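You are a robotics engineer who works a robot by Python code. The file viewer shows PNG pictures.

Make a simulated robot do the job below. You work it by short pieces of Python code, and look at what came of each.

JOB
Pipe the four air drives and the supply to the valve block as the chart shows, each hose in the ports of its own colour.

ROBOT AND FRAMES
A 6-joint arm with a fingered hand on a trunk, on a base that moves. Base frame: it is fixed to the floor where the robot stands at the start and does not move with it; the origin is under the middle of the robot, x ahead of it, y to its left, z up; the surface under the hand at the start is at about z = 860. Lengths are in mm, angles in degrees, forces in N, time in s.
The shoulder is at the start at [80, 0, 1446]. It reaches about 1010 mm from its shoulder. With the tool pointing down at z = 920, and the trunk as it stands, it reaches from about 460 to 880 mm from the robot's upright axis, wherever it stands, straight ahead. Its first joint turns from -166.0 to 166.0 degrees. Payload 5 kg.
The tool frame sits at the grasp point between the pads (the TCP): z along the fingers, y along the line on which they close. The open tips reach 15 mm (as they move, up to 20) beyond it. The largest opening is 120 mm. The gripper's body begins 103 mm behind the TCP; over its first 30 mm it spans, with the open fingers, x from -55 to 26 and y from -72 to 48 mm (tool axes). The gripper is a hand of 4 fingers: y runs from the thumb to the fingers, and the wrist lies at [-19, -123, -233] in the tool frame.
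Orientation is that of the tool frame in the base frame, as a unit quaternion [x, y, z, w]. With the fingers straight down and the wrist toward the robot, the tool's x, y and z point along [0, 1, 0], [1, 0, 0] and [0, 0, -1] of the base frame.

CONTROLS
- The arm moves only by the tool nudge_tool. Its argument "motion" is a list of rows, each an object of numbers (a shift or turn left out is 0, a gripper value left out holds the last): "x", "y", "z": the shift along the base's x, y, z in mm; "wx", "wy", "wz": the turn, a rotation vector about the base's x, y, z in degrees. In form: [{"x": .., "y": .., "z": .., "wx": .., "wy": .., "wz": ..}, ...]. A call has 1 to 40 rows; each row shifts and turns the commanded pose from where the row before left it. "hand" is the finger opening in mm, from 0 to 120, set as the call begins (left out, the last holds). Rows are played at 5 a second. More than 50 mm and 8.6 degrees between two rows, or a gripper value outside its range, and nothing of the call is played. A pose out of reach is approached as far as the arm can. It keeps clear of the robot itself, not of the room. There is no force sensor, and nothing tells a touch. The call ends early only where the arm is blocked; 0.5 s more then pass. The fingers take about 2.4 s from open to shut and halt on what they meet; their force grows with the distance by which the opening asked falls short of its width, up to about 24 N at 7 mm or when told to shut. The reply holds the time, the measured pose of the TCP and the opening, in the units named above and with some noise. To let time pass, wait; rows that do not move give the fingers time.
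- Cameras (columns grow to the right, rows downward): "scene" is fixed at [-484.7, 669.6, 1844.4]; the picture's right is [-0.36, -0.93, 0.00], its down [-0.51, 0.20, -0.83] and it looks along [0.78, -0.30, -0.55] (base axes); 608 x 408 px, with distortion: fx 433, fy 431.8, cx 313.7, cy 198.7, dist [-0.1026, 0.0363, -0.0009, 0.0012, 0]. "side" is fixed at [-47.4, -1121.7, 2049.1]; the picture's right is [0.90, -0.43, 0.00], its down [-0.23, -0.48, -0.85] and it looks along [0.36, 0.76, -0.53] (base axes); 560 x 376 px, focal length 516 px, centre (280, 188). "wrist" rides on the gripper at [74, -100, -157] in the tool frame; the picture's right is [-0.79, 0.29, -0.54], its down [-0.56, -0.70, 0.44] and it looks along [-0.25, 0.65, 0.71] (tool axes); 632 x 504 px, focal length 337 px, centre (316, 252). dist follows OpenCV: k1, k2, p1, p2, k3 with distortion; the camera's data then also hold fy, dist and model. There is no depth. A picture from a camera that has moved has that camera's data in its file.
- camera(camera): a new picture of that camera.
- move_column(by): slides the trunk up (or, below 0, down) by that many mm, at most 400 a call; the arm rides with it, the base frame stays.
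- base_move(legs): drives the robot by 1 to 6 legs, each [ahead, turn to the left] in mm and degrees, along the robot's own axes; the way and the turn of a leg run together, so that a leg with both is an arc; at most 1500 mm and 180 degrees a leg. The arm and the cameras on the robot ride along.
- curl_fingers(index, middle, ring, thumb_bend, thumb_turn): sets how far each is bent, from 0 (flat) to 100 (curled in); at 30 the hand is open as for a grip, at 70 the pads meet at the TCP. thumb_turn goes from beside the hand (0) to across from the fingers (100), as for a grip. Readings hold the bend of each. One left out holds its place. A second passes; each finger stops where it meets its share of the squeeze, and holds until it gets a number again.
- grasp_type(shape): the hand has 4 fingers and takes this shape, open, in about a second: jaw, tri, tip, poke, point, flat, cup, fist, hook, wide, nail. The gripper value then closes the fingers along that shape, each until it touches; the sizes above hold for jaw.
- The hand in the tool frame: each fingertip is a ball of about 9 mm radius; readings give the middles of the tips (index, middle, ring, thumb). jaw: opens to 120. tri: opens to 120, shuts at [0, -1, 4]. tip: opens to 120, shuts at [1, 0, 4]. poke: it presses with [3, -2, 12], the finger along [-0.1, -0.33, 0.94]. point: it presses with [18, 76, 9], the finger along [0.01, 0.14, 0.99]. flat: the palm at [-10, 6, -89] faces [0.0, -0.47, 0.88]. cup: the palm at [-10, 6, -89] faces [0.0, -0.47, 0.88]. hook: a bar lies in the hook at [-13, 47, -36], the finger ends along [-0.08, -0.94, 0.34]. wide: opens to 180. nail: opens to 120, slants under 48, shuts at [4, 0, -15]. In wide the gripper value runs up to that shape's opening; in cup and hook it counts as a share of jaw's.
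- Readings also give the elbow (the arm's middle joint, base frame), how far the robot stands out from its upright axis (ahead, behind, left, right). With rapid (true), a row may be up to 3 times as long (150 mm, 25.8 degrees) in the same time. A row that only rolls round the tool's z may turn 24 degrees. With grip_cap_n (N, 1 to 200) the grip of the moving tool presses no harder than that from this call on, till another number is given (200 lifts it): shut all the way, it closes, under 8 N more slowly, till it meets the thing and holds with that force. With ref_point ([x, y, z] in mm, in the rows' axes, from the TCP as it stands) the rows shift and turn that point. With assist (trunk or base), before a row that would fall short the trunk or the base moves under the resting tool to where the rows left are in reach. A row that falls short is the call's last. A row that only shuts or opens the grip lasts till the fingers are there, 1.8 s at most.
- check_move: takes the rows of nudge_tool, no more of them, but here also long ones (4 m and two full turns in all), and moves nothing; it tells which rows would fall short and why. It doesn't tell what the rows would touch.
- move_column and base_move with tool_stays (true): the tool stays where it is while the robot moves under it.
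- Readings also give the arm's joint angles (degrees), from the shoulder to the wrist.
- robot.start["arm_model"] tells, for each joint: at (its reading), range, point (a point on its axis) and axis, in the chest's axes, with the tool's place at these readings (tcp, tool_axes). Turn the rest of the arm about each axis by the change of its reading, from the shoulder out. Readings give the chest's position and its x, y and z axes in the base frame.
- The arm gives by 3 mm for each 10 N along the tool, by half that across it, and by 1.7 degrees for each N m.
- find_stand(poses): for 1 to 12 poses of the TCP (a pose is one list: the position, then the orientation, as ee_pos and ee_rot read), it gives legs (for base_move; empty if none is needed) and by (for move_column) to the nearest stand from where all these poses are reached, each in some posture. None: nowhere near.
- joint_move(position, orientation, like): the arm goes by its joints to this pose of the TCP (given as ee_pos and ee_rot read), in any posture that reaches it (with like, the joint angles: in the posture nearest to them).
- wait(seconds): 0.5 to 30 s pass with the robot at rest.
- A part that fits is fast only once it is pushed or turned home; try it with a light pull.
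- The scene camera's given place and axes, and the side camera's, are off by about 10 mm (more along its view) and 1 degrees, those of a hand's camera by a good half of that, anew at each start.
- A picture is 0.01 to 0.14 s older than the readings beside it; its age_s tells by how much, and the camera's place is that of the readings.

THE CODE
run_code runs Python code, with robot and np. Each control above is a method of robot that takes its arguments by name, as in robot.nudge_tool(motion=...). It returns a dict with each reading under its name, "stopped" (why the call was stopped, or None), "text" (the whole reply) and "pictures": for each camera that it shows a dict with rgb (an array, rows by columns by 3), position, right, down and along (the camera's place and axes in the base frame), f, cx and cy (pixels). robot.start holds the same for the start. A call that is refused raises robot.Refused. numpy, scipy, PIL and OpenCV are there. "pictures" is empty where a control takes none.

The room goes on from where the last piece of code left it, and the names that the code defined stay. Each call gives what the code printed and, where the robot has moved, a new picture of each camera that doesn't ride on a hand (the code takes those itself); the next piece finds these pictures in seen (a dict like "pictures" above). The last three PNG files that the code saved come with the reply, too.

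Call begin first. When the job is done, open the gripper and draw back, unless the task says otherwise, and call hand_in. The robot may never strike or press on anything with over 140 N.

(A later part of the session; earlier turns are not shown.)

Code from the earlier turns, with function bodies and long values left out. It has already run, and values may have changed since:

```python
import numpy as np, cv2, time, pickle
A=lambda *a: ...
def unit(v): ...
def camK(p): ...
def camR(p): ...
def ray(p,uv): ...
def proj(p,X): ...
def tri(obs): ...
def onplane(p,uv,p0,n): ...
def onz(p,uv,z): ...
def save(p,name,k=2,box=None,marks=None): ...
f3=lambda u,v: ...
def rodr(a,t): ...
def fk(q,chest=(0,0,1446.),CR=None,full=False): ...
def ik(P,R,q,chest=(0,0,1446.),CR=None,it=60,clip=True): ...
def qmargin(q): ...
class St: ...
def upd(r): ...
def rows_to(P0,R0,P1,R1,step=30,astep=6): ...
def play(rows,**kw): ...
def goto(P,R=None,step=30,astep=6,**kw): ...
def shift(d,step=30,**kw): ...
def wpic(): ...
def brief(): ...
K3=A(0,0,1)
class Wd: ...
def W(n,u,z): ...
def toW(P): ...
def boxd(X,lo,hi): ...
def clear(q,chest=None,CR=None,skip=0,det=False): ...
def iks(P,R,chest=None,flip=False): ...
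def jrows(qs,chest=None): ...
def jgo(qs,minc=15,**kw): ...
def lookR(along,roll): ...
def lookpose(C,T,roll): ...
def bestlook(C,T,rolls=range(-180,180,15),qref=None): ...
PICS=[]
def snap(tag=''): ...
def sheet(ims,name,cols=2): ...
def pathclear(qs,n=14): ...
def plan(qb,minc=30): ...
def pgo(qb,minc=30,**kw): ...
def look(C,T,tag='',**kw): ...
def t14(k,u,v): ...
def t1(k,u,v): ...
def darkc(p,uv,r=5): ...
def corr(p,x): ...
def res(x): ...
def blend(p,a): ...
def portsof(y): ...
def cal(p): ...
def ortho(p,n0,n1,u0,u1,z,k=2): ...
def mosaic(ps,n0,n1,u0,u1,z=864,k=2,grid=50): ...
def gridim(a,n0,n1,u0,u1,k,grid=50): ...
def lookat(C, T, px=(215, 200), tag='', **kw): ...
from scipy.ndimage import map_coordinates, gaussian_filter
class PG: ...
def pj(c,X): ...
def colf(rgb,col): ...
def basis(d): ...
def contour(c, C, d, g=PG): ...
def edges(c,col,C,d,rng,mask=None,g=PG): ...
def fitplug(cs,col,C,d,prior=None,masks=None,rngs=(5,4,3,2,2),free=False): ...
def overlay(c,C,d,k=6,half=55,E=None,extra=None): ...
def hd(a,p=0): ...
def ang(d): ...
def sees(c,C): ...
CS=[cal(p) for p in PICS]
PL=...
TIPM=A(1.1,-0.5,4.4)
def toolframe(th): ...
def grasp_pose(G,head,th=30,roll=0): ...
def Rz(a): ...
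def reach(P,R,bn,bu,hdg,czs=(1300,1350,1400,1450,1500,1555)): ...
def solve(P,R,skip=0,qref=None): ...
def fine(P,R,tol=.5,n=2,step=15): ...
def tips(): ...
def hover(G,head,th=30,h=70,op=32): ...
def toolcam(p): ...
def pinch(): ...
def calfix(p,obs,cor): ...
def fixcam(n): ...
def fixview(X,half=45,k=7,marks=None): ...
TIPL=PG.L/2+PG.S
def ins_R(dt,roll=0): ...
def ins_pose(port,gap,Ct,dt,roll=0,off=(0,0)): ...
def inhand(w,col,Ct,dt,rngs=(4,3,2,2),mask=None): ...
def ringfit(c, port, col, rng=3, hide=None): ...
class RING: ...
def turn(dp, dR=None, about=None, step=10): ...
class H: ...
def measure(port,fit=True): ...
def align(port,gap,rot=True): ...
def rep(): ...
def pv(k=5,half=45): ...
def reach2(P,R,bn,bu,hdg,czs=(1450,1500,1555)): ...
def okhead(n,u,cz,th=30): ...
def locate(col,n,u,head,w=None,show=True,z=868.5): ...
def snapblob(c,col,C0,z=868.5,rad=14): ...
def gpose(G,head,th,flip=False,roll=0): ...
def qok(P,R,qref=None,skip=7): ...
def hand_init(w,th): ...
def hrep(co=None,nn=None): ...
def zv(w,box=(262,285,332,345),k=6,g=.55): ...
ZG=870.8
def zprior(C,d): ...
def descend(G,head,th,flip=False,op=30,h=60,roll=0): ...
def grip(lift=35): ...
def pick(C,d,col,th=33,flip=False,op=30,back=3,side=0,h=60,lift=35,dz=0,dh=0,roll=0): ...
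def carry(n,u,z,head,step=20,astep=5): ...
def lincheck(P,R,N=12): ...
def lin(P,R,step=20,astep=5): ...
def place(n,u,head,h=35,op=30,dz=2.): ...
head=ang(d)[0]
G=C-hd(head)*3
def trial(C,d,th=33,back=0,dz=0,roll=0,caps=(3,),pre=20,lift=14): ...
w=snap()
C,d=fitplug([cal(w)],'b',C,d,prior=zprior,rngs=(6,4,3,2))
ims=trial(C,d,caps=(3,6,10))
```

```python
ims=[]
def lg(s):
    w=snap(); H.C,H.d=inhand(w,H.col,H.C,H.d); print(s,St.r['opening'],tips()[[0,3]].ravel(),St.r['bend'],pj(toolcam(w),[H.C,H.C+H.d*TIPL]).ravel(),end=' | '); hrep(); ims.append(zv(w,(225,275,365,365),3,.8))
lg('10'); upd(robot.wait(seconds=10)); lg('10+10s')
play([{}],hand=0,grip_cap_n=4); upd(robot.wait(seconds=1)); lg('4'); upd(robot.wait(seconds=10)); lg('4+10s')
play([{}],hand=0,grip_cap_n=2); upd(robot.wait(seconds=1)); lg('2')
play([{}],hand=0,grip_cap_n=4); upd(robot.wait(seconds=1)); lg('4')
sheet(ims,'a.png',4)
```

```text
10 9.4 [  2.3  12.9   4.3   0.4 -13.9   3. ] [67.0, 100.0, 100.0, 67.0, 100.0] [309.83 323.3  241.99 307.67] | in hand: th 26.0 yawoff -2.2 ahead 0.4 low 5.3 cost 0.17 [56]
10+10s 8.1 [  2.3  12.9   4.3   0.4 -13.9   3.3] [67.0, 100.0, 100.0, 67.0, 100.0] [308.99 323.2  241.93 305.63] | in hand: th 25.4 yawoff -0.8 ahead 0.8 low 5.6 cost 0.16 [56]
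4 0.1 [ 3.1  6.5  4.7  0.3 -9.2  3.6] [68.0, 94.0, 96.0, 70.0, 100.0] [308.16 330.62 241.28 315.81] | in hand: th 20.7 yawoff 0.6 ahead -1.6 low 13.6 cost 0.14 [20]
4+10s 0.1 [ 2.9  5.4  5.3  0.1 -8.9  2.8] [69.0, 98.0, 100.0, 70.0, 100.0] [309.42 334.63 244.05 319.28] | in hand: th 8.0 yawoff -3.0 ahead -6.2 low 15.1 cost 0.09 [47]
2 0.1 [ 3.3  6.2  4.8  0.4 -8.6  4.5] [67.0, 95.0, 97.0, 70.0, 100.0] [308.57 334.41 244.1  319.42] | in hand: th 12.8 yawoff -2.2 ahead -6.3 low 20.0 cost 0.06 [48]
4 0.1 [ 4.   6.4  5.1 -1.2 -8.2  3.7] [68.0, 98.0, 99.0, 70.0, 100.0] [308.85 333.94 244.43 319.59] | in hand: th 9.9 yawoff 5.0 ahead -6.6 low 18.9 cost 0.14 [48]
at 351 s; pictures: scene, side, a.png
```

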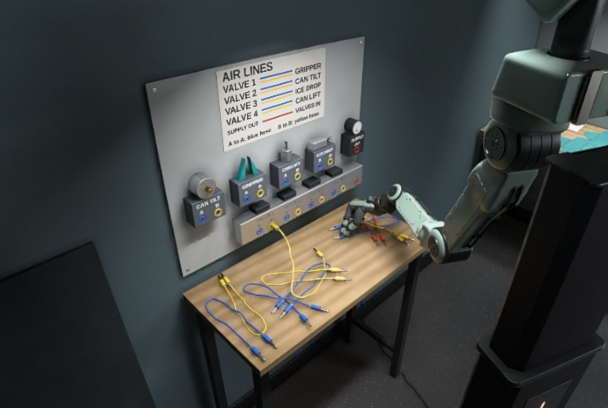

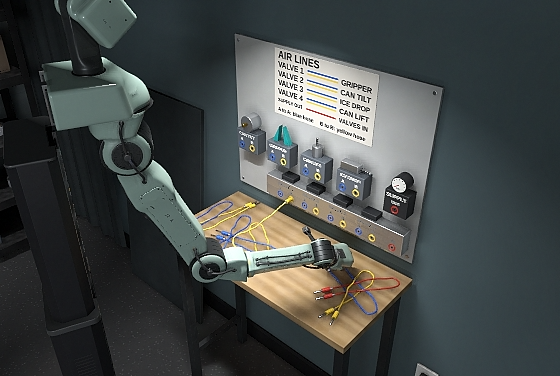

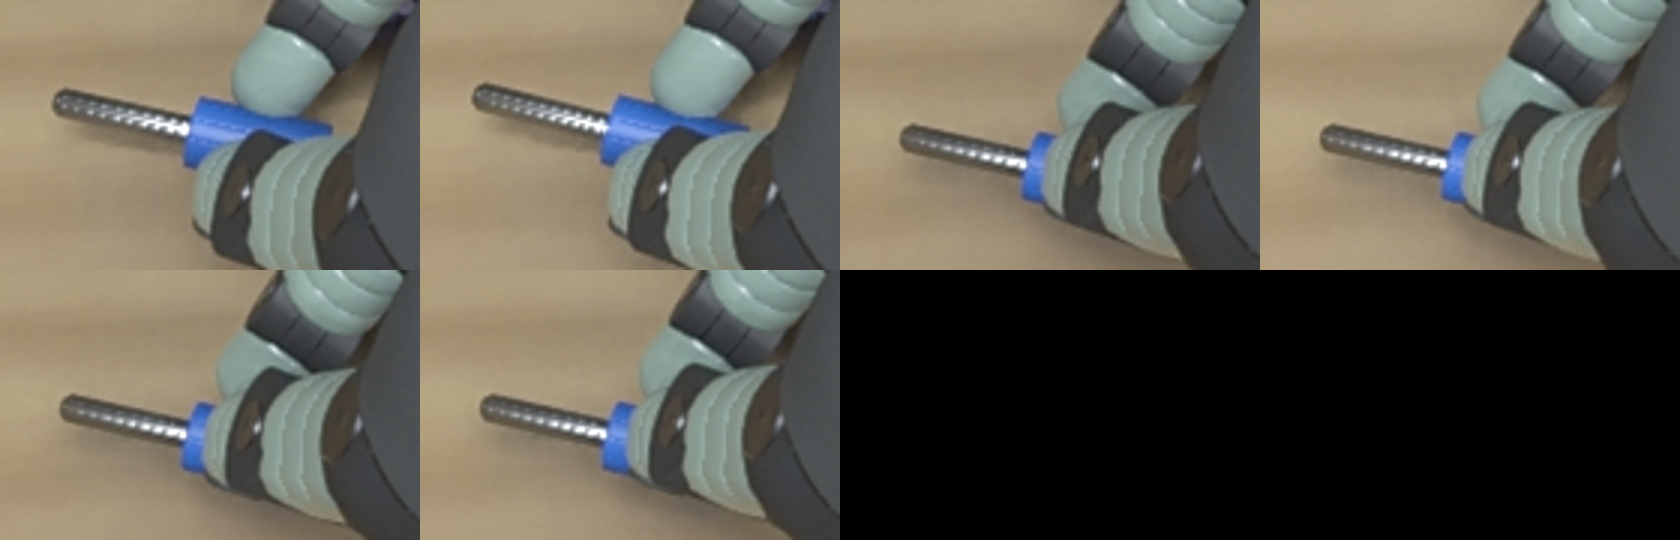

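```python
play([{}],hand=26,grip_cap_n=200); w=snap()
C,d=fitplug([cal(w)],'b',C,d,prior=zprior,rngs=(6,4,3,2)); print(toW(C),ang(d))
shift([0,0,20])
ims=trial(C,d,dz=-2.5,caps=(3.5,),lift=18)
shift(W(0,0,20),step=10); lg('up'); shift(W(-30,0,0),step=15); shift(W(30,0,0),step=15); lg('moved')
turn([0,0,0],Rz(30),St.P); lg('turn'); turn([0,0,0],Rz(-30),St.P); lg('turn back'); upd(robot.wait(seconds=20)); lg('20s')
sheet(ims,'a.png',4)
```

```text
[ 659.13 -199.42  870.25] [73.05  3.04]
at [ 1.74 -0.93  4.43]
pre 18.1 [  2.5  14.6   4.2   1.8 -15.7   3.2] z 872.1 | in hand: th 29.4 yawoff -2.3 ahead -0.9 low 2.8 cost 0.17 [53]
cap 15.5 [  3.3  14.    4.5   1.9 -15.7   3.3] z 870.7 | in hand: th 29.6 yawoff -1.0 ahead -1.4 low 2.0 cost 0.16 [54]
lift 12.9 [  1.6  13.7   5.4   0.9 -14.9   2.8] z 886.4 | in hand: th 26.0 yawoff -2.1 ahead -0.7 low 2.3 cost 0.14 [53]
up 13.0 [  2.5  13.5   4.    0.7 -14.    2.7] [66.0, 97.0, 99.0, 66.0, 100.0] [312.13 322.5  245.16 300.03] | in hand: th 18.9 yawoff -0.2 ahead -1.4 low 4.0 cost 0.16 [51]
moved 0.0 [ 3.6  7.9  5.2  0.2 -7.4  4. ] [69.0, 97.0, 99.0, 70.0, 100.0] [312.29 320.68 242.56 307.37] | in hand: th 18.9 yawoff 0.0 ahead -1.8 low 2.9 cost 0.00 [0]
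turn 0.0 [ 3.6  7.9  5.2  0.2 -7.4  4. ] [69.0, 97.0, 99.0, 70.0, 100.0] [312.29 320.68 242.56 307.37] | in hand: th 18.9 yawoff 0.0 ahead -1.8 low 2.9 cost 0.00 [0]
turn back 0.0 [ 3.6  7.9  5.2  0.2 -7.4  4. ] [69.0, 97.0, 99.0, 70.0, 100.0] [312.29 320.68 242.56 307.37] | in hand: th 18.9 yawoff 0.0 ahead -1.8 low 2.9 cost 0.00 [0]
20s 0.0 [ 3.6  7.9  5.2  0.2 -7.4  4. ] [69.0, 97.0, 99.0, 70.0, 100.0] [312.29 320.68 242.56 307.37] | in hand: th 18.9 yawoff 0.0 ahead -1.8 low 2.9 cost 0.00 [0]
at 395 s; pictures: scene, side, a.png
```

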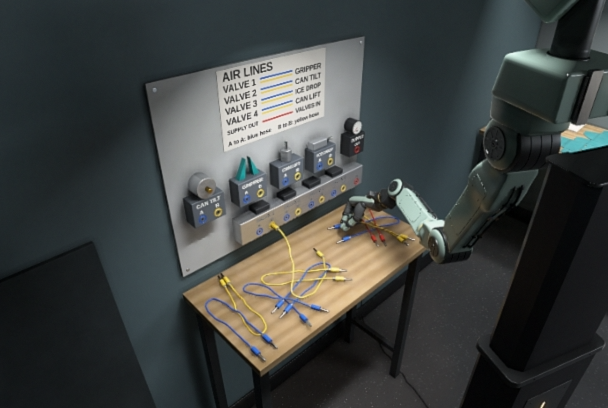

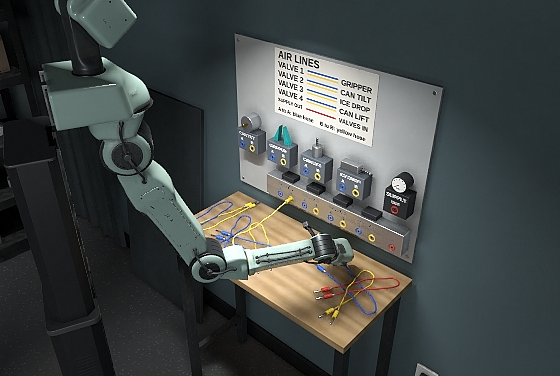

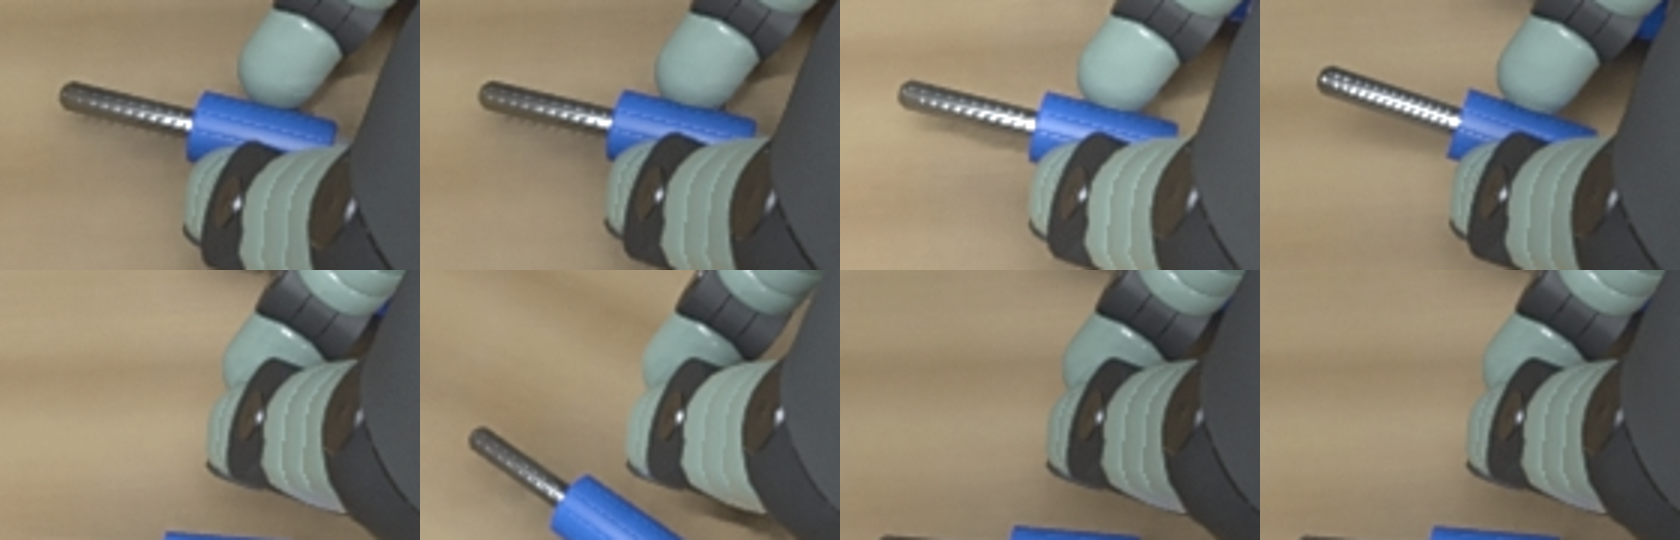

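```python
def trial(C,d,th=33,back=0,dz=-2.5,roll=0,caps=(6,14,200),lift=18):
    head=ang(d)[0]; G=C-hd(head)*back; G[2]=ZG+dz; H.th=th; H.flip=False
    descend(G,head,th,roll=roll,op=26); ims=[]
    def lg(s):
        w=snap(); print(s,St.r['opening'],tips()[[0,3]].ravel(),'z %.1f'%(St.P+St.R@TIPM)[2],end=' | '); hand_init(w,th); ims.append(zv(w,(225,275,365,365),3,.8))
    for cp in caps:
        play([{}],hand=0,grip_cap_n=cp); upd(robot.wait(seconds=.5)); lg('cap%d'%cp)
    shift([0,0,lift],step=5); lg('lift')
    return ims
play([{}],hand=26,grip_cap_n=200)
C,d=locate('b',645,-203,80); li=locate.im
ims=trial(C,d)
upd(robot.wait(seconds=8)); lg('8s')
sheet(ims,'a.png',4); sheet(li,'b.png')
```

```text
plug [ 642.06 -192.61  870.13] [80.06 -2.86] cost 0.36 [86]
at [-0.31 -0.5   5.32]
cap6 6.3 [  1.7  14.3   6.5   1.1 -13.    3. ] z 872.7 | in hand: th 29.8 yawoff -3.1 ahead 1.5 low 2.9 cost 0.29 [58]
cap14 5.7 [  2.3  12.9   6.   -0.2 -13.4   2.7] z 872.6 | in hand: th 29.8 yawoff 0.1 ahead 1.5 low 2.1 cost 0.22 [56]
cap200 5.1 [  2.1  13.3   4.3   0.7 -13.1   2.7] z 872.4 | in hand: th 30.0 yawoff -3.1 ahead 2.1 low 3.7 cost 0.22 [57]
lift 4.9 [  2.1  13.3   4.3   1.3 -13.8   3.8] z 885.8 | in hand: th 29.3 yawoff -4.2 ahead 1.7 low 4.9 cost 0.23 [55]
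8s 5.4 [  2.1  13.3   4.3   1.3 -13.8   3.8] [65.0, 100.0, 100.0, 68.0, 100.0] [307.62 321.43 240.59 306.34] | in hand: th 29.5 yawoff -3.3 ahead 1.8 low 4.2 cost 0.22 [53]
at 419 s; pictures: scene, side, a.png, b.png
```

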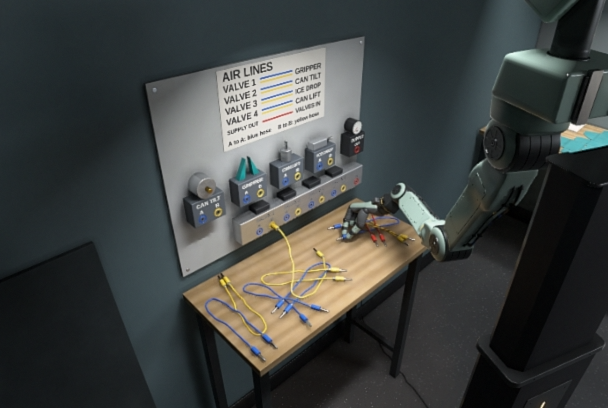

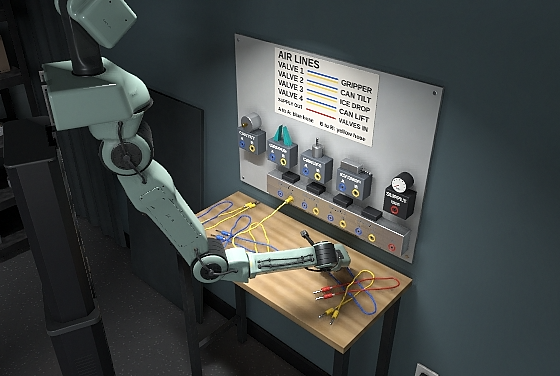

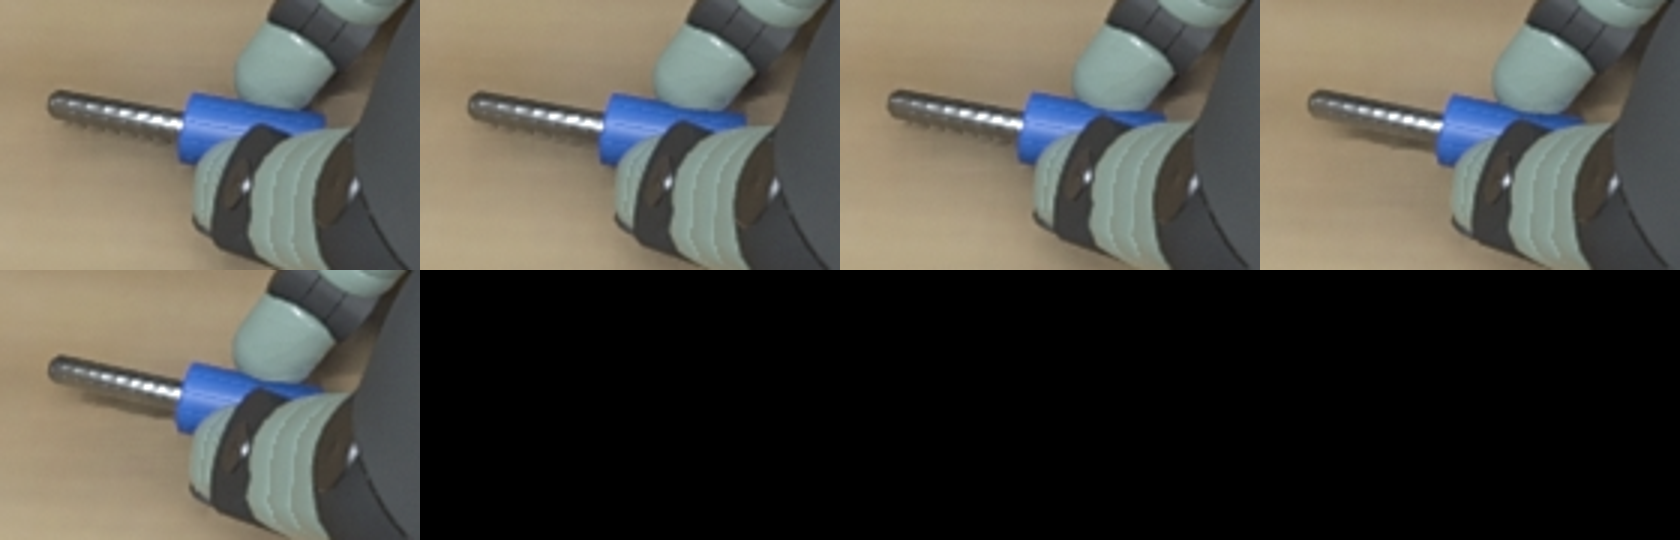

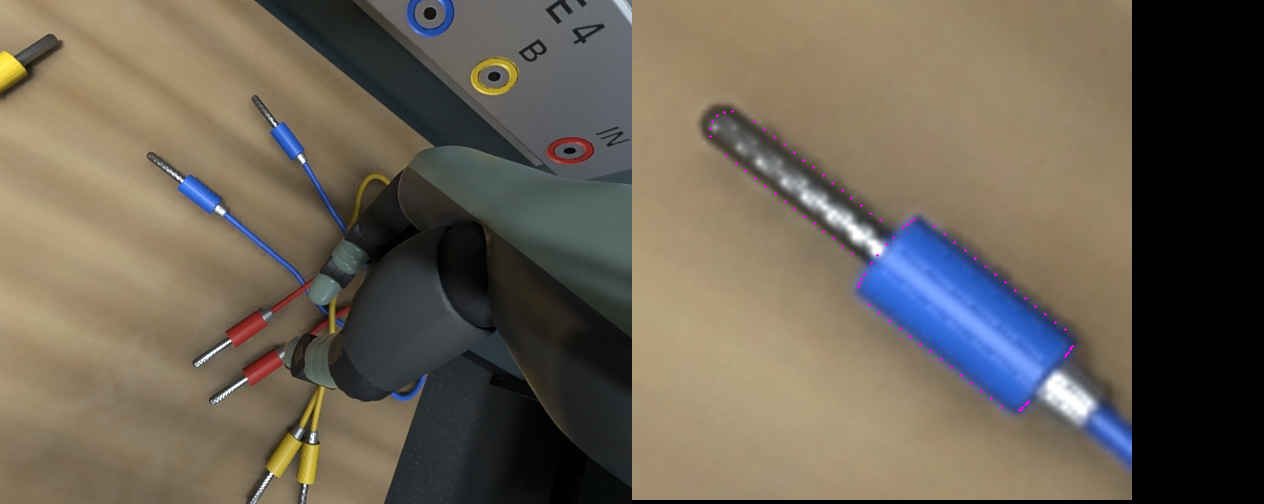

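```python
ims=[]
def chk(s):
    lg(s)
    if St.r['opening']<1.5: raise Exception('dropped')
try:
    shift(W(0,0,15),step=10); chk('up'); shift(W(-30,0,0),step=15); chk('moved'); shift(W(30,0,0),step=15); chk('moved')
    turn([0,0,0],Rz(30),St.P); chk('turn'); turn([0,0,0],Rz(-30),St.P); chk('turn back'); upd(robot.wait(seconds=15)); chk('15s')
except Exception as e: print(e)
sheet(ims,'a.png',4)
```

```text
up 5.4 [  2.1  13.3   4.3   1.3 -13.8   3.8] [65.0, 100.0, 100.0, 68.0, 100.0] [307.58 321.35 240.45 305.73] | in hand: th 28.6 yawoff -3.4 ahead 1.8 low 4.1 cost 0.22 [56]
moved 5.4 [  2.1  13.3   4.3   1.3 -13.8   3.8] [66.0, 100.0, 100.0, 68.0, 100.0] [307.38 321.41 240.3  305.92] | in hand: th 28.8 yawoff -3.4 ahead 1.9 low 4.3 cost 0.24 [56]
moved 5.5 [ 3.2  7.1  4.7  0.3 -7.5  1.1] [71.0, 100.0, 100.0, 68.0, 100.0] [309.22 331.87 244.28 311.88] | in hand: th 8.1 yawoff 1.5 ahead -4.8 low 14.1 cost 0.27 [41]
turn 0.1 [ 4.   4.8  5.2 -1.5 -6.8  3.4] [70.0, 100.0, 100.0, 70.0, 100.0] [315.91 331.43 248.6  336.19] | in hand: th 24.0 yawoff -0.0 ahead -6.2 low 17.6 cost 0.00 [1]
dropped
at 426 s; pictures: scene, side, a.png
```

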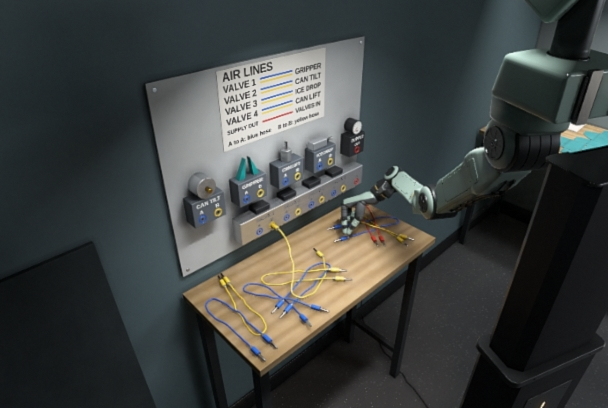

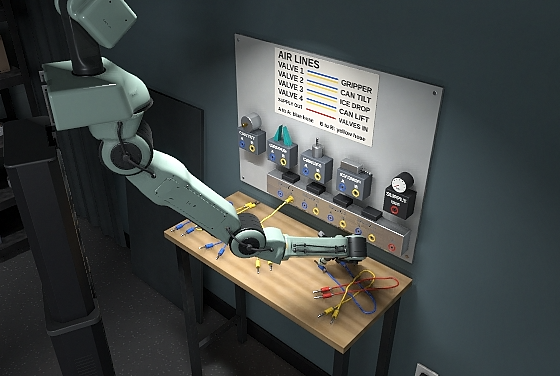

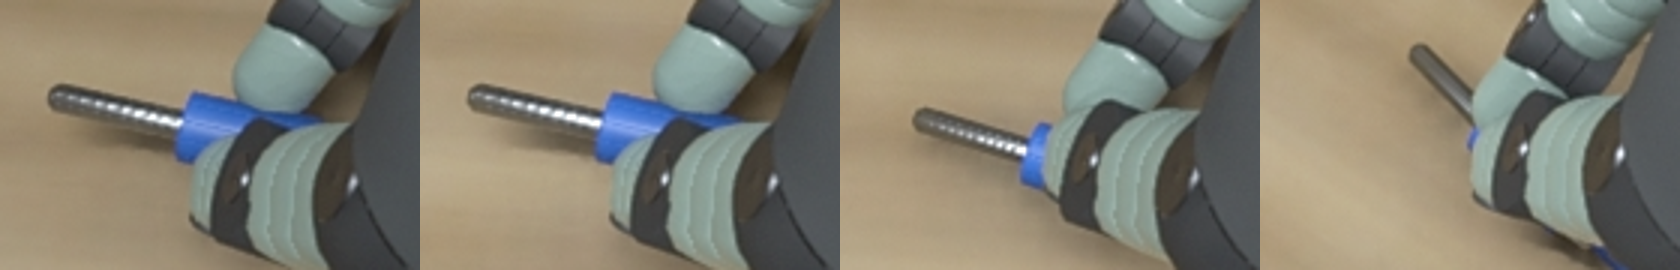

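```python
shift([0,0,30],hand=30); 
C,d=locate('b',642,-195,80); li=locate.im
upd(robot.grasp_type(shape='nail')); play([{}],hand=26)
TIPM=A(3.3,0,-16); TIPY=unit([0.5,35,0.8])
head=ang(d)[0]; G=C.copy(); G[2]=869.5; H.th=4; H.flip=False
descend(G,head,4,op=26); ims=[]
def lg(s):
    w=snap(); print(s,St.r['opening'],tips()[[0,3]].ravel(),'z %.1f'%(St.P+St.R@TIPM)[2]); ims.append(zv(w,(235,255,385,375),3,.8))
lg('down'); play([{}],hand=0,grip_cap_n=5); upd(robot.wait(seconds=.5)); lg('5N')
shift([0,0,16],step=8); lg('lift')
play([{}],hand=0,grip_cap_n=12); upd(robot.wait(seconds=1)); lg('12N')
play([{}],hand=0,grip_cap_n=200); upd(robot.wait(seconds=1)); lg('full')
upd(robot.wait(seconds=8)); lg('8s')
sheet(ims,'a.png',3)
```

```text
plug [ 649.93 -190.5   870.08] [73.76 -2.4 ] cost 0.27 [86]
at [-0.35  0.7   0.69]
down 26.7 [  4.6  23.1 -15.8   3.4 -23.8 -16.1] z 870.4
5N 8.4 [  5.2  12.2 -14.6   3.2 -16.7 -16.3] z 870.7
lift 8.3 [  5.2  12.2 -14.6   3.2 -16.7 -16.3] z 886.6
12N 7.5 [  5.2  10.7 -14.7   2.4 -15.9 -16.4] z 886.6
full 6.3 [  5.4  11.2 -14.8   2.8 -16.  -16.5] z 886.6
8s 6.2 [  5.4  11.2 -14.8   3.1 -15.5 -16.6] z 886.5
at 454 s; pictures: scene, side, a.png
```

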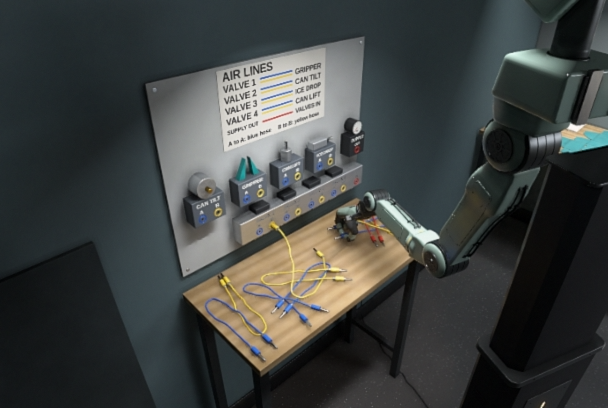

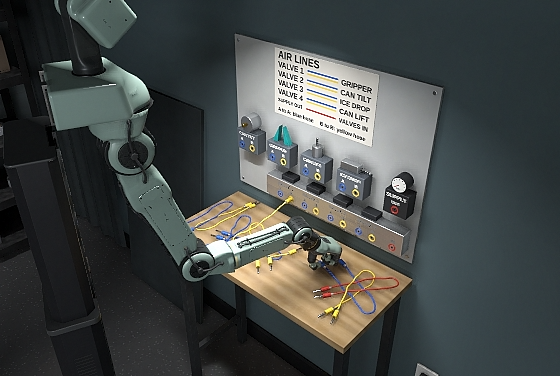

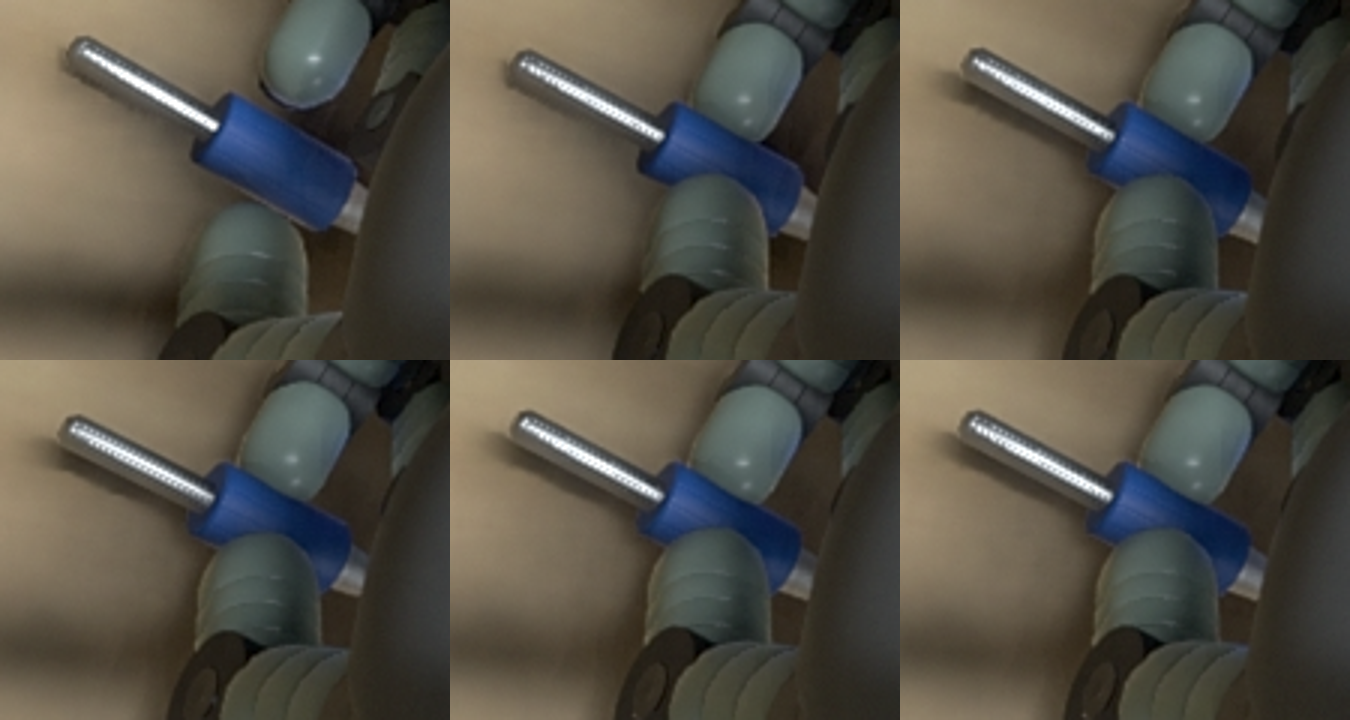

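```python
GMASK=np.zeros((504,632),np.uint8)
cv2.fillPoly(GMASK,[np.array([(632,172),(560,170),(455,140),(410,142),(380,170),(325,235),(312,280),(316,293),(336,305),(346,300),(356,290),(356,345),(342,335),(338,318),(326,308),(312,310),(301,322),(297,345),(284,375),(300,400),(400,405),(490,340),(520,395),(632,490)],np.int32)],1)
ims=[]; H.col='b'
hand_init(snap(),4)
def lg(s):
    w=snap(); H.C,H.d=inhand(w,H.col,H.C,H.d); print(s,St.r['opening'],tips()[[0,3]].ravel(),pj(toolcam(w),[H.C,H.C+H.d*TIPL]).ravel(),end=' | '); hrep(); ims.append(overlay(toolcam(w),H.C,H.d,4,55))
try:
    chk('start'); shift(W(0,0,15),step=10); chk('up'); shift(W(-30,0,0),step=15); chk('moved'); shift(W(30,0,0),step=15); chk('moved')
    turn([0,0,0],Rz(30),St.P); chk('turn'); turn([0,0,0],Rz(-30),St.P); chk('turn back')
except Exception as e: print(e)
sheet(ims,'a.png',3)
for k,uv in ((5,(60,281)),(5,(250,236)),(5,(575,138)),(7,(132,178)),(7,(330,209))):
    print(toW(onplane(CS[k],uv,W(Wd.face+.7,0,0),Wd.n)))
print([toW(onplane(CS[k],uv,W(Wd.face+.7,0,0),Wd.n)) for k,uv in ((7,(103,58)),(5,(620,12)))])
```

```text
in hand: th 1.4 yawoff 0.1 ahead -1.6 low 3.3 cost 0.23 [64]
start 6.2 [  5.4  11.2 -14.8   3.1 -15.5 -16.6] [324.56 311.29 258.51 276.06] | in hand: th 0.3 yawoff -0.7 ahead -1.7 low 3.3 cost 0.20 [64]
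up 6.2 [  5.4  11.2 -14.8   3.1 -15.5 -16.6] [324.32 311.83 258.73 275.79] | in hand: th 0.3 yawoff 0.1 ahead -1.9 low 3.7 cost 0.22 [63]
moved 6.2 [  5.4  11.2 -14.8   3.1 -15.5 -16.6] [324.03 311.67 257.34 275.32] | in hand: th 4.9 yawoff 3.1 ahead -1.4 low 3.8 cost 0.29 [63]
moved 6.2 [  5.4  11.2 -14.8   3.1 -15.5 -16.6] [324.28 311.79 258.58 275.7 ] | in hand: th 0.7 yawoff 0.4 ahead -1.8 low 3.7 cost 0.19 [62]
turn 6.2 [  5.4  11.2 -14.8   3.1 -15.5 -16.6] [324.07 311.16 257.26 274.33] | in hand: th 3.3 yawoff 2.3 ahead -0.9 low 2.6 cost 0.18 [63]
turn back 6.2 [  5.4  11.2 -14.8   3.1 -15.5 -16.6] [324.31 311.9  259.57 276.33] | in hand: th -2.0 yawoff -1.5 ahead -2.2 low 3.9 cost 0.21 [62]
[766.46   7.51 962.83]
[ 766.46 -148.9   957.03]
[ 766.46 -414.99  967.77]
[766.46 178.61 972.06]
[766.46  32.73 967.36]
[array([ 766.46,  178.5 , 1050.62]), array([ 766.46, -412.78, 1050.97])]
at 464 s; pictures: scene, side, a.png
```

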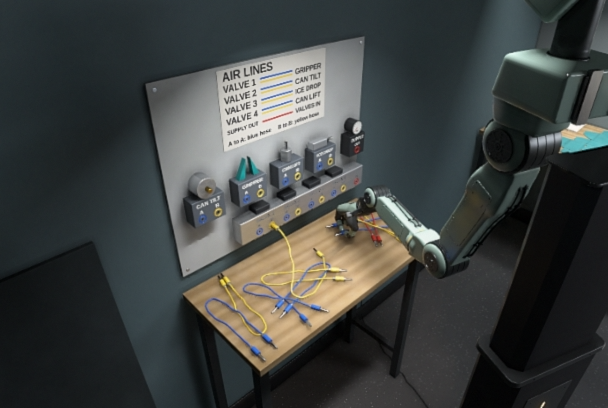

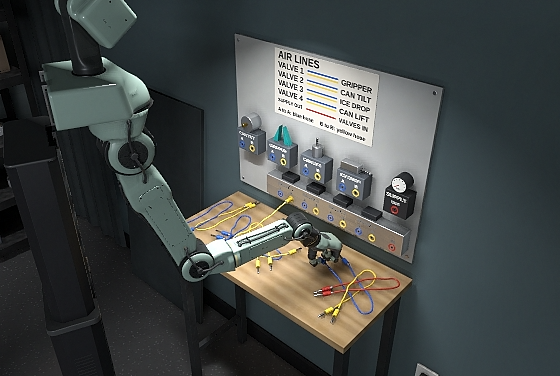

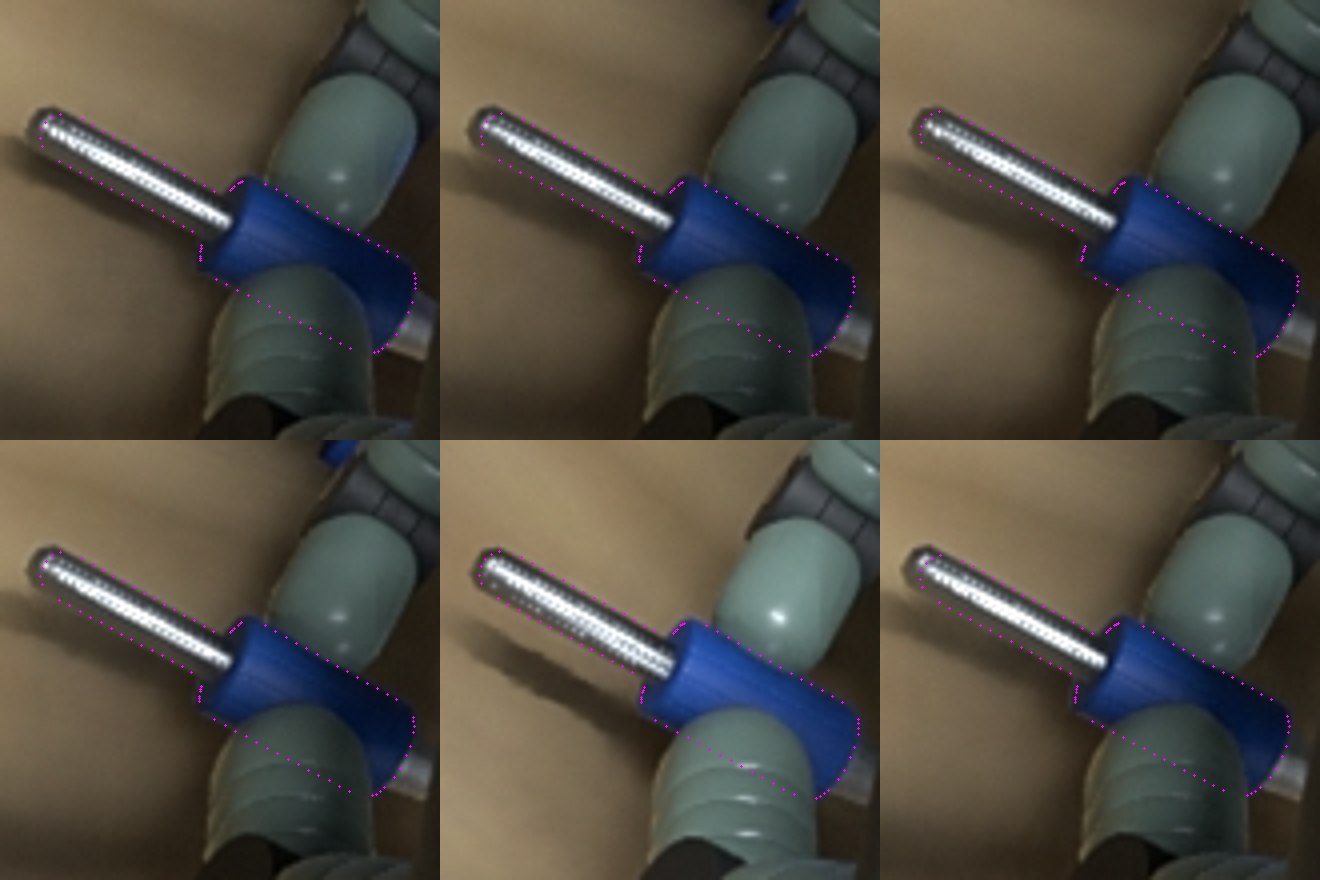

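```python
lib6b=r'''
def edges(c,col,C,d,rng,mask=None,g=PG):
    X,N,Kd=contour(c,C,d,g); uv=pj(c,X); nn=pj(c,X+N*.3)-uv; nn/=np.linalg.norm(nn,axis=1)[:,None]
    if c.get('_col')!=col: c['_cf']=gaussian_filter(colf(c['rgb'],col),.5); c['_g']=[gaussian_filter(np.sqrt(c['rgb'][...,i].astype(float)),.6) for i in range(3)]; c['_col']=col
    off=np.zeros(len(X)); wt=np.zeros(len(X))
    for sel,rg in ((Kd<3,rng),(Kd==3,max(rng,3)),(Kd==4,max(rng*1.5,5))):
        U=uv[sel]; Nn=nn[sel]; ts=np.arange(-rg,rg+.01,.25); pts=U[:,None]+Nn[:,None]*ts[None,:,None]
        smp=lambda im,o: map_coordinates(im,[pts[...,1]+o*Nn[:,None,1],pts[...,0]+o*Nn[:,None,0]],order=1,mode='nearest')
        if Kd[sel][0]<3:
            gc=(smp(c['_cf'],-.7)-smp(c['_cf'],.7))/.25
            gl=np.sqrt(sum((smp(im,-.7)-smp(im,.7))**2 for im in c['_g']))/2.5
            G0=np.clip(gc,0,1.2)*(.35+np.clip(gl,0,1.5))
        else:
            bg=[map_coordinates(im,[U[:,1]+(rg+1.5)*Nn[:,1],U[:,0]+(rg+1.5)*Nn[:,0]],order=1,mode='nearest')[:,None] for im in c['_g']]
            def DD(o):
                df=[smp(im,o)-b for im,b in zip(c['_g'],bg)]; mu=sum(df)/3
                return np.maximum.accumulate(np.clip(np.sqrt(3*mu**2+4*sum((x-mu)**2 for x in df))/3.6,0,1)[:,::-1],axis=1)[:,::-1]
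            G0=(DD(-.7)-DD(.7))/.5
        i=(G0*np.exp(-.5*(ts/rg)**2)).argmax(1); o=np.zeros(len(i)); w=np.zeros(len(i))
        for k in range(len(i)):
            sl=slice(max(0,i[k]-5),i[k]+6); gg=np.clip(G0[k,sl]-.5*G0[k,i[k]],0,None)
            if gg.sum()>0: o[k]=(gg*ts[sl]).sum()/gg.sum(); w[k]=np.clip(G0[k,i[k]],0,1)
        off[sel]=o; wt[sel]=w
    wt[wt<.25]=0; wt[Kd==4]*=1.6
    ok=(uv[:,0]>3)&(uv[:,0]<628)&(uv[:,1]>3)&(uv[:,1]<500); wt*=ok
    if mask is not None: wt*=1-mask[np.clip(uv[:,1].round().astype(int),0,503),np.clip(uv[:,0].round().astype(int),0,631)]
    if getattr(edges,'cut',None) is not None: wt*=(Kd<3)|((X-C)@d<edges.cut)
    return uv+nn*off[:,None],nn,wt,Kd
'''
open('lib6b.py','w').write(lib6b); exec(lib6b)
CS=[cal(p) for p in PICS]
for k in ('Y3a','Y3b','B4a','Y1b','Rb','Ra','Y2b'):
    col,n,u,a=PL[k]; C0=W(n,u,869.5); cs=[c for c in CS[:24] if sees(c,C0) and np.linalg.norm(C0-c['position'])<340 and sees(c,C0+hd(a)*42)]
    if len(cs)<2: continue
    C1,d1=fitplug(cs,col,C0,hd(a,-4),free=True,prior=lambda C,d:A([(C[2]-869.5)/2])); print(k,len(cs),toW(C1),ang(d1),A(fitplug.g),round(fitplug.cost,2))
m,yl=pinch()
for p in PICS[-6:]:
    C1,d1=fitplug([toolcam(p)],'b',H.C,H.d,masks=[GMASK],free=True,prior=lambda C,d:A([(C-m)@yl/.3,np.degrees(d@yl)/.5])); print(C1,d1,A(fitplug.g),round(fitplug.cost,2))
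def wallview(c,u0,u1,z0,z1,k=3,n=None):
    us=np.arange(u1,u0,-1/k); zs=np.arange(z1,z0,-1/k); U,Z=np.meshgrid(us,zs); X=(Wd.face+.5)*Wd.n+U[...,None]*Wd.u+Z[...,None]*K3
    uv=pj(c,X.reshape(-1,3)).reshape(*U.shape,2).astype(np.float32)
    return gridim(cv2.remap(c['rgb'],uv[...,0],uv[...,1],cv2.INTER_CUBIC),z0,z1,u0,u1,k,20)
sheet([wallview(CS[6],-100,130,940,1080),wallview(CS[1],20,250,1080,1220)],'a.png')
```

```text
Y3a 3 [680.13  23.18 869.82] [-12.2  -10.57] [ 7.26 26.88  4.07 30.38] 0.39
Y3b 2 [658.15 -34.88 868.7 ] [-19.12  -8.13] [ 7.21 27.88  5.24 31.86] 0.42
B4a 2 [ 712.39 -224.44  865.4 ] [67.56 -3.74] [ 7.28 26.18  3.43 31.79] 0.26
Rb 2 [ 549.85 -293.7   862.68] [145.2   -5.22] [ 7.4  27.78  3.04 30.98] 0.17
Ra 2 [ 569.89 -270.14  862.15] [148.83  -3.03] [ 7.35 27.9   3.46 31.13] 0.24
[  1.96  -2.11 -13.32] [ 1.   -0.09  0.03] [ 6.81 25.09  3.08 32.59] 0.26
[  3.09  -2.18 -13.84] [ 1.   -0.09  0.01] [ 6.45 27.3   2.29 30.37] 0.34
[  2.31  -2.06 -14.49] [ 1.   -0.09  0.04] [ 5.95 25.39  2.22 32.16] 0.33
[  2.46  -2.05 -14.85] [ 1.   -0.09  0.04] [ 5.61 25.67  2.27 31.96] 0.34
[  3.07  -2.24 -12.92] [ 1.   -0.08  0.01] [ 7.24 27.39  3.11 30.53] 0.11
[  2.42  -2.09 -14.32] [ 1.   -0.09  0.03] [ 6.03 25.33  2.26 32.25] 0.33
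at 464 s; pictures: a.png
```

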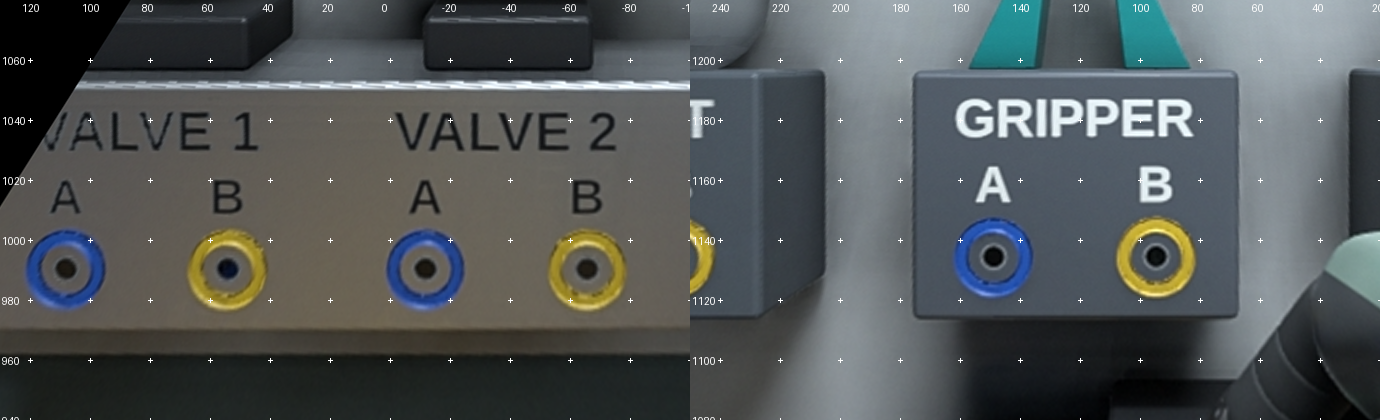

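```python
PG.R=7.2; PG.L=28.; PG.r=3.15; PG.S=30.3; TIPL=PG.L/2+PG.S
HS=[((3,0,-16),10),((3,38,-24),13),((3,-41,-24),14),((5,50,-65),20),((-36,48,-65),18),((-36,25,-23),10),((-14,25,-23),10),((0,-45,-60),24),((0,-45,-100),30),((-15,0,-110),42),((-15,-40,-135),42),((-19,-81,-177),45),((-19,-123,-233),58),((79,-118,-178),16),((72,-100,-159),8),((40,-100,-178),14)]
HSP=np.array([h[0] for h in HS],float); HSR=np.array([h[1] for h in HS],float)
def clear(q,chest=None,CR=None,skip=0,det=False):
    chest=St.chest if chest is None else chest; CR=St.CR if CR is None else CR
    P,R,pts,ax=fk(q,chest,CR,True)
    X=[P+HSP[skip:]@R.T]; rr=[HSR[skip:]]
    for a,b,r in [(pts[1],pts[2],70),(pts[2],pts[4],62)]:
        t=np.linspace(0,1,8)[:,None]; X.append(a+(b-a)*t); rr.append(np.full(8,r))
    X=toW(np.vstack(X)); rr=np.concatenate(rr)
    d=np.array([boxd(X,[417,-452,0],[900,396,861]),814-X[:,0],boxd(X,[765,-415,968],[900,180,1068]),boxd(X,[765,-415,1113],[900,338,1200]),boxd(X,[778,-415,1113],[900,338,1295]),boxd(X,[750,240,1190],[900,325,1275]),boxd(X,[758,-410,1190],[900,-340,1275])])-rr
    return d if det else d.min()
ims=[]
chk('start')
H.th=4; carry(660,-180,925,40); chk('a')
lin(*gpose(W(700,-160,942),0,31)); chk('b')
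lin(*gpose(W(Wd.face-25,-160,942),0,31),step=10); chk('c')
for z in (952,960,966,970):
    lin(*gpose(W(Wd.face-25,-160,z),0,31),step=5); edges.cut=12; chk(z); edges.cut=None; print(toW(St.P+St.R@TIPM))
sheet(ims,'a.png',4)
```

```text
start 6.2 [  5.4  11.2 -14.8   3.1 -15.5 -16.6] [323.5  311.19 254.85 273.95] | in hand: th 0.1 yawoff -0.4 ahead -1.5 low 4.0 cost 0.32 [66]
a 6.1 [  5.4  11.2 -14.8   3.1 -15.5 -16.6] [323.69 311.42 257.57 275.63] | in hand: th -6.6 yawoff -5.1 ahead -1.8 low 3.4 cost 0.32 [60]
b 6.1 [  5.4  11.2 -14.8   3.1 -15.5 -16.6] [322.98 311.51 254.48 274.63] | in hand: th -0.4 yawoff -0.9 ahead -1.5 low 4.4 cost 0.33 [64]
c 6.1 [  5.4  11.2 -14.8   3.1 -15.5 -16.6] [323.1  311.78 254.18 275.43] | in hand: th 0.7 yawoff -0.6 ahead -1.7 low 4.8 cost 0.78 [60]
952 5.8 [  5.4  11.2 -14.8   3.1 -15.5 -16.6] [324.02 311.96 259.82 275.8 ] | in hand: th -8.7 yawoff -5.5 ahead -2.7 low 3.9 cost 0.39 [27]
[ 741.81 -160.1   949.9 ]
960 5.4 [  5.4  11.2 -14.8   2.1 -15.6 -15.9] [324.11 313.62 249.33 290.82] | in hand: th 23.0 yawoff 3.2 ahead -0.3 low 5.9 cost 0.46 [31]
[ 740.89 -161.11  958.72]
966 5.2 [  5.4  11.2 -14.8   2.1 -15.6 -15.9] [324.05 313.02 248.63 292.44] | in hand: th 23.8 yawoff 1.7 ahead -0.1 low 5.8 cost 0.39 [33]
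[ 740.44 -158.17  965.29]
970 5.1 [  4.5  10.9 -14.    2.1 -15.6 -15.9] [323.36 313.15 246.57 297.26] | in hand: th 25.6 yawoff -2.3 ahead 0.6 low 5.2 cost 0.51 [32]
[ 740.74 -160.91  969.54]
at 478 s; pictures: scene, side, a.png
```

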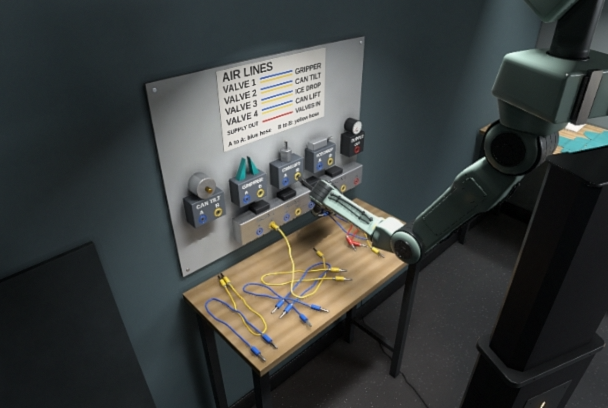

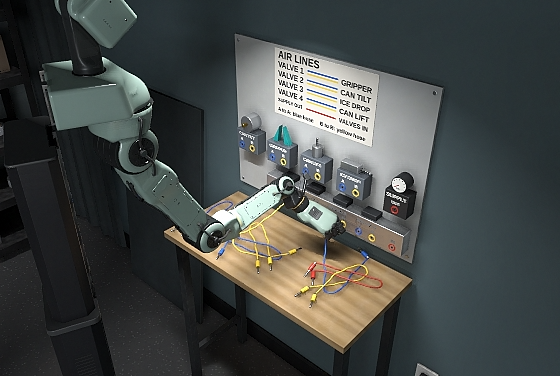

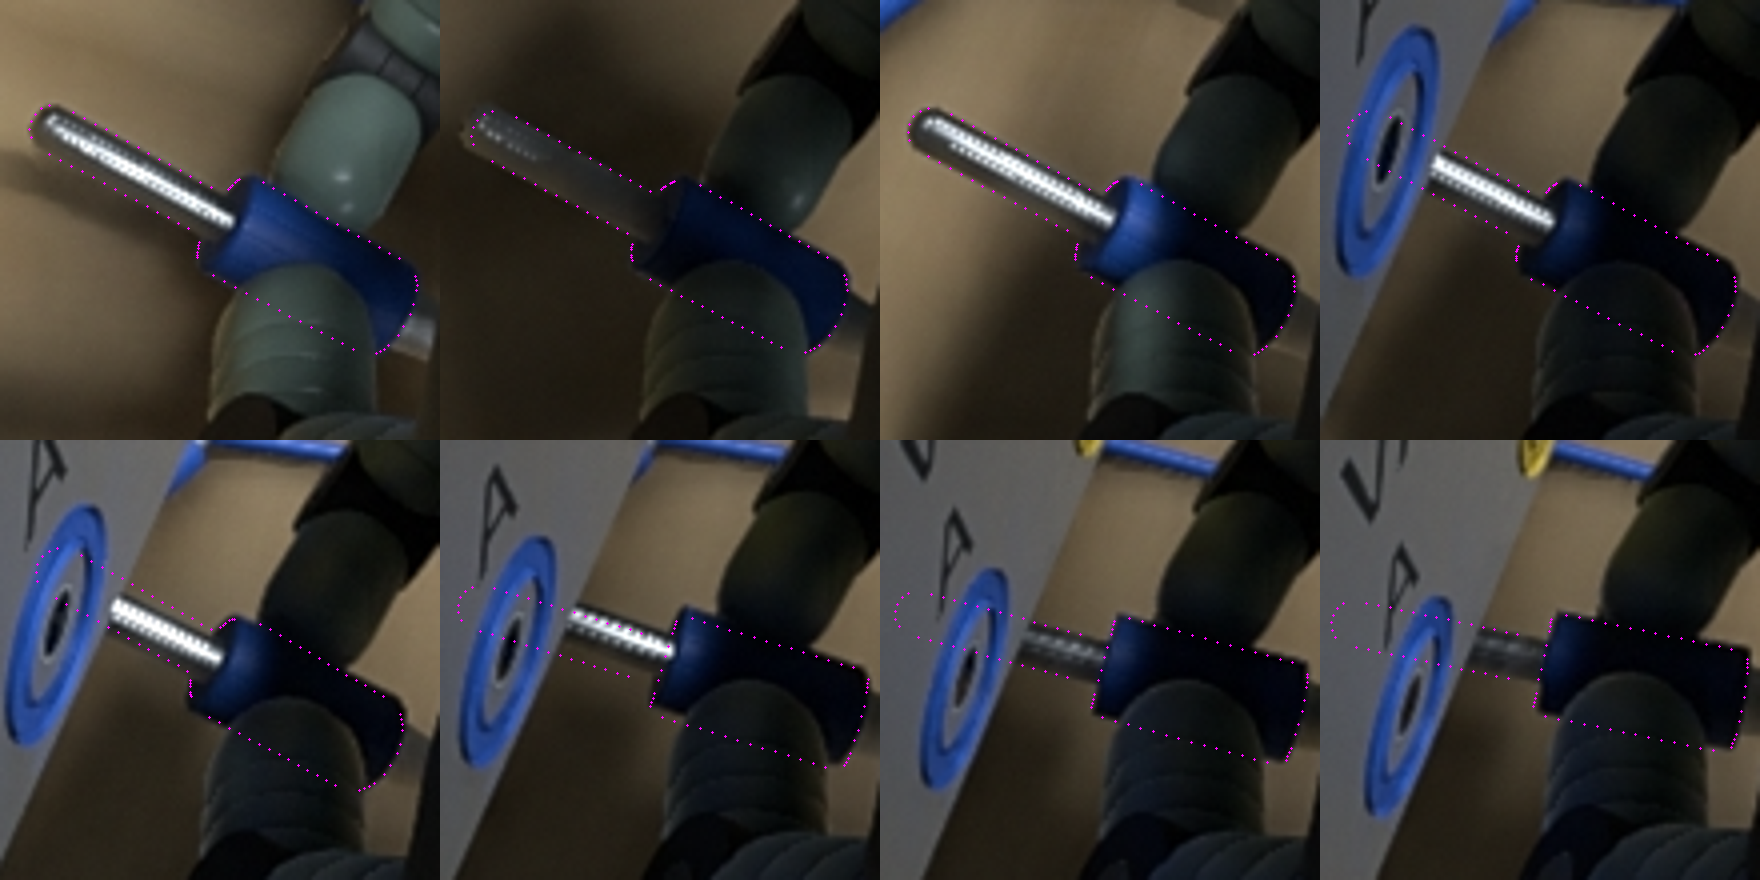

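```python
ims=[]
shift(W(0,0,-6),step=6); shift(W(-32,0,0),step=12); chk('out')
P,R=ins_pose('v3A',25,H.C,H.d); lin(P,R,step=12); chk('front')
lin(*ins_pose('v3A',12,H.C,H.d),step=12)
measure('v3A'); rep(); hrep(); ims.append(overlay(toolcam(H.w),H.C,H.d,4,55)); ims.append(pv(4))
sheet(ims,'a.png',4); save(H.w,'b.png',1.3)
```

```text
out 5.5 [  4.8  11.6 -15.    3.  -15.8 -16. ] [324.12 312.72 250.3  289.6 ] | in hand: th 25.1 yawoff 1.9 ahead -0.0 low 6.1 cost 0.22 [69]
front 5.8 [  4.7  10.5 -14.8   3.8 -15.7 -16.1] [324.26 313.15 250.59 286.97] | in hand: th 21.6 yawoff 0.9 ahead -0.9 low 5.8 cost 0.40 [70]
e [-12.55   0.3    0.14] ang [-0.48  0.39] px [323.95 313.1  250.36 286.67] tips [  5.2  11.2 -13.8   2.9 -15.2 -16.8] cost 0.37 [70]
in hand: th 21.5 yawoff 5.1 ahead -0.5 low 5.5 cost 0.37 [70]
at 484 s; pictures: scene, side, a.png, b.png
```

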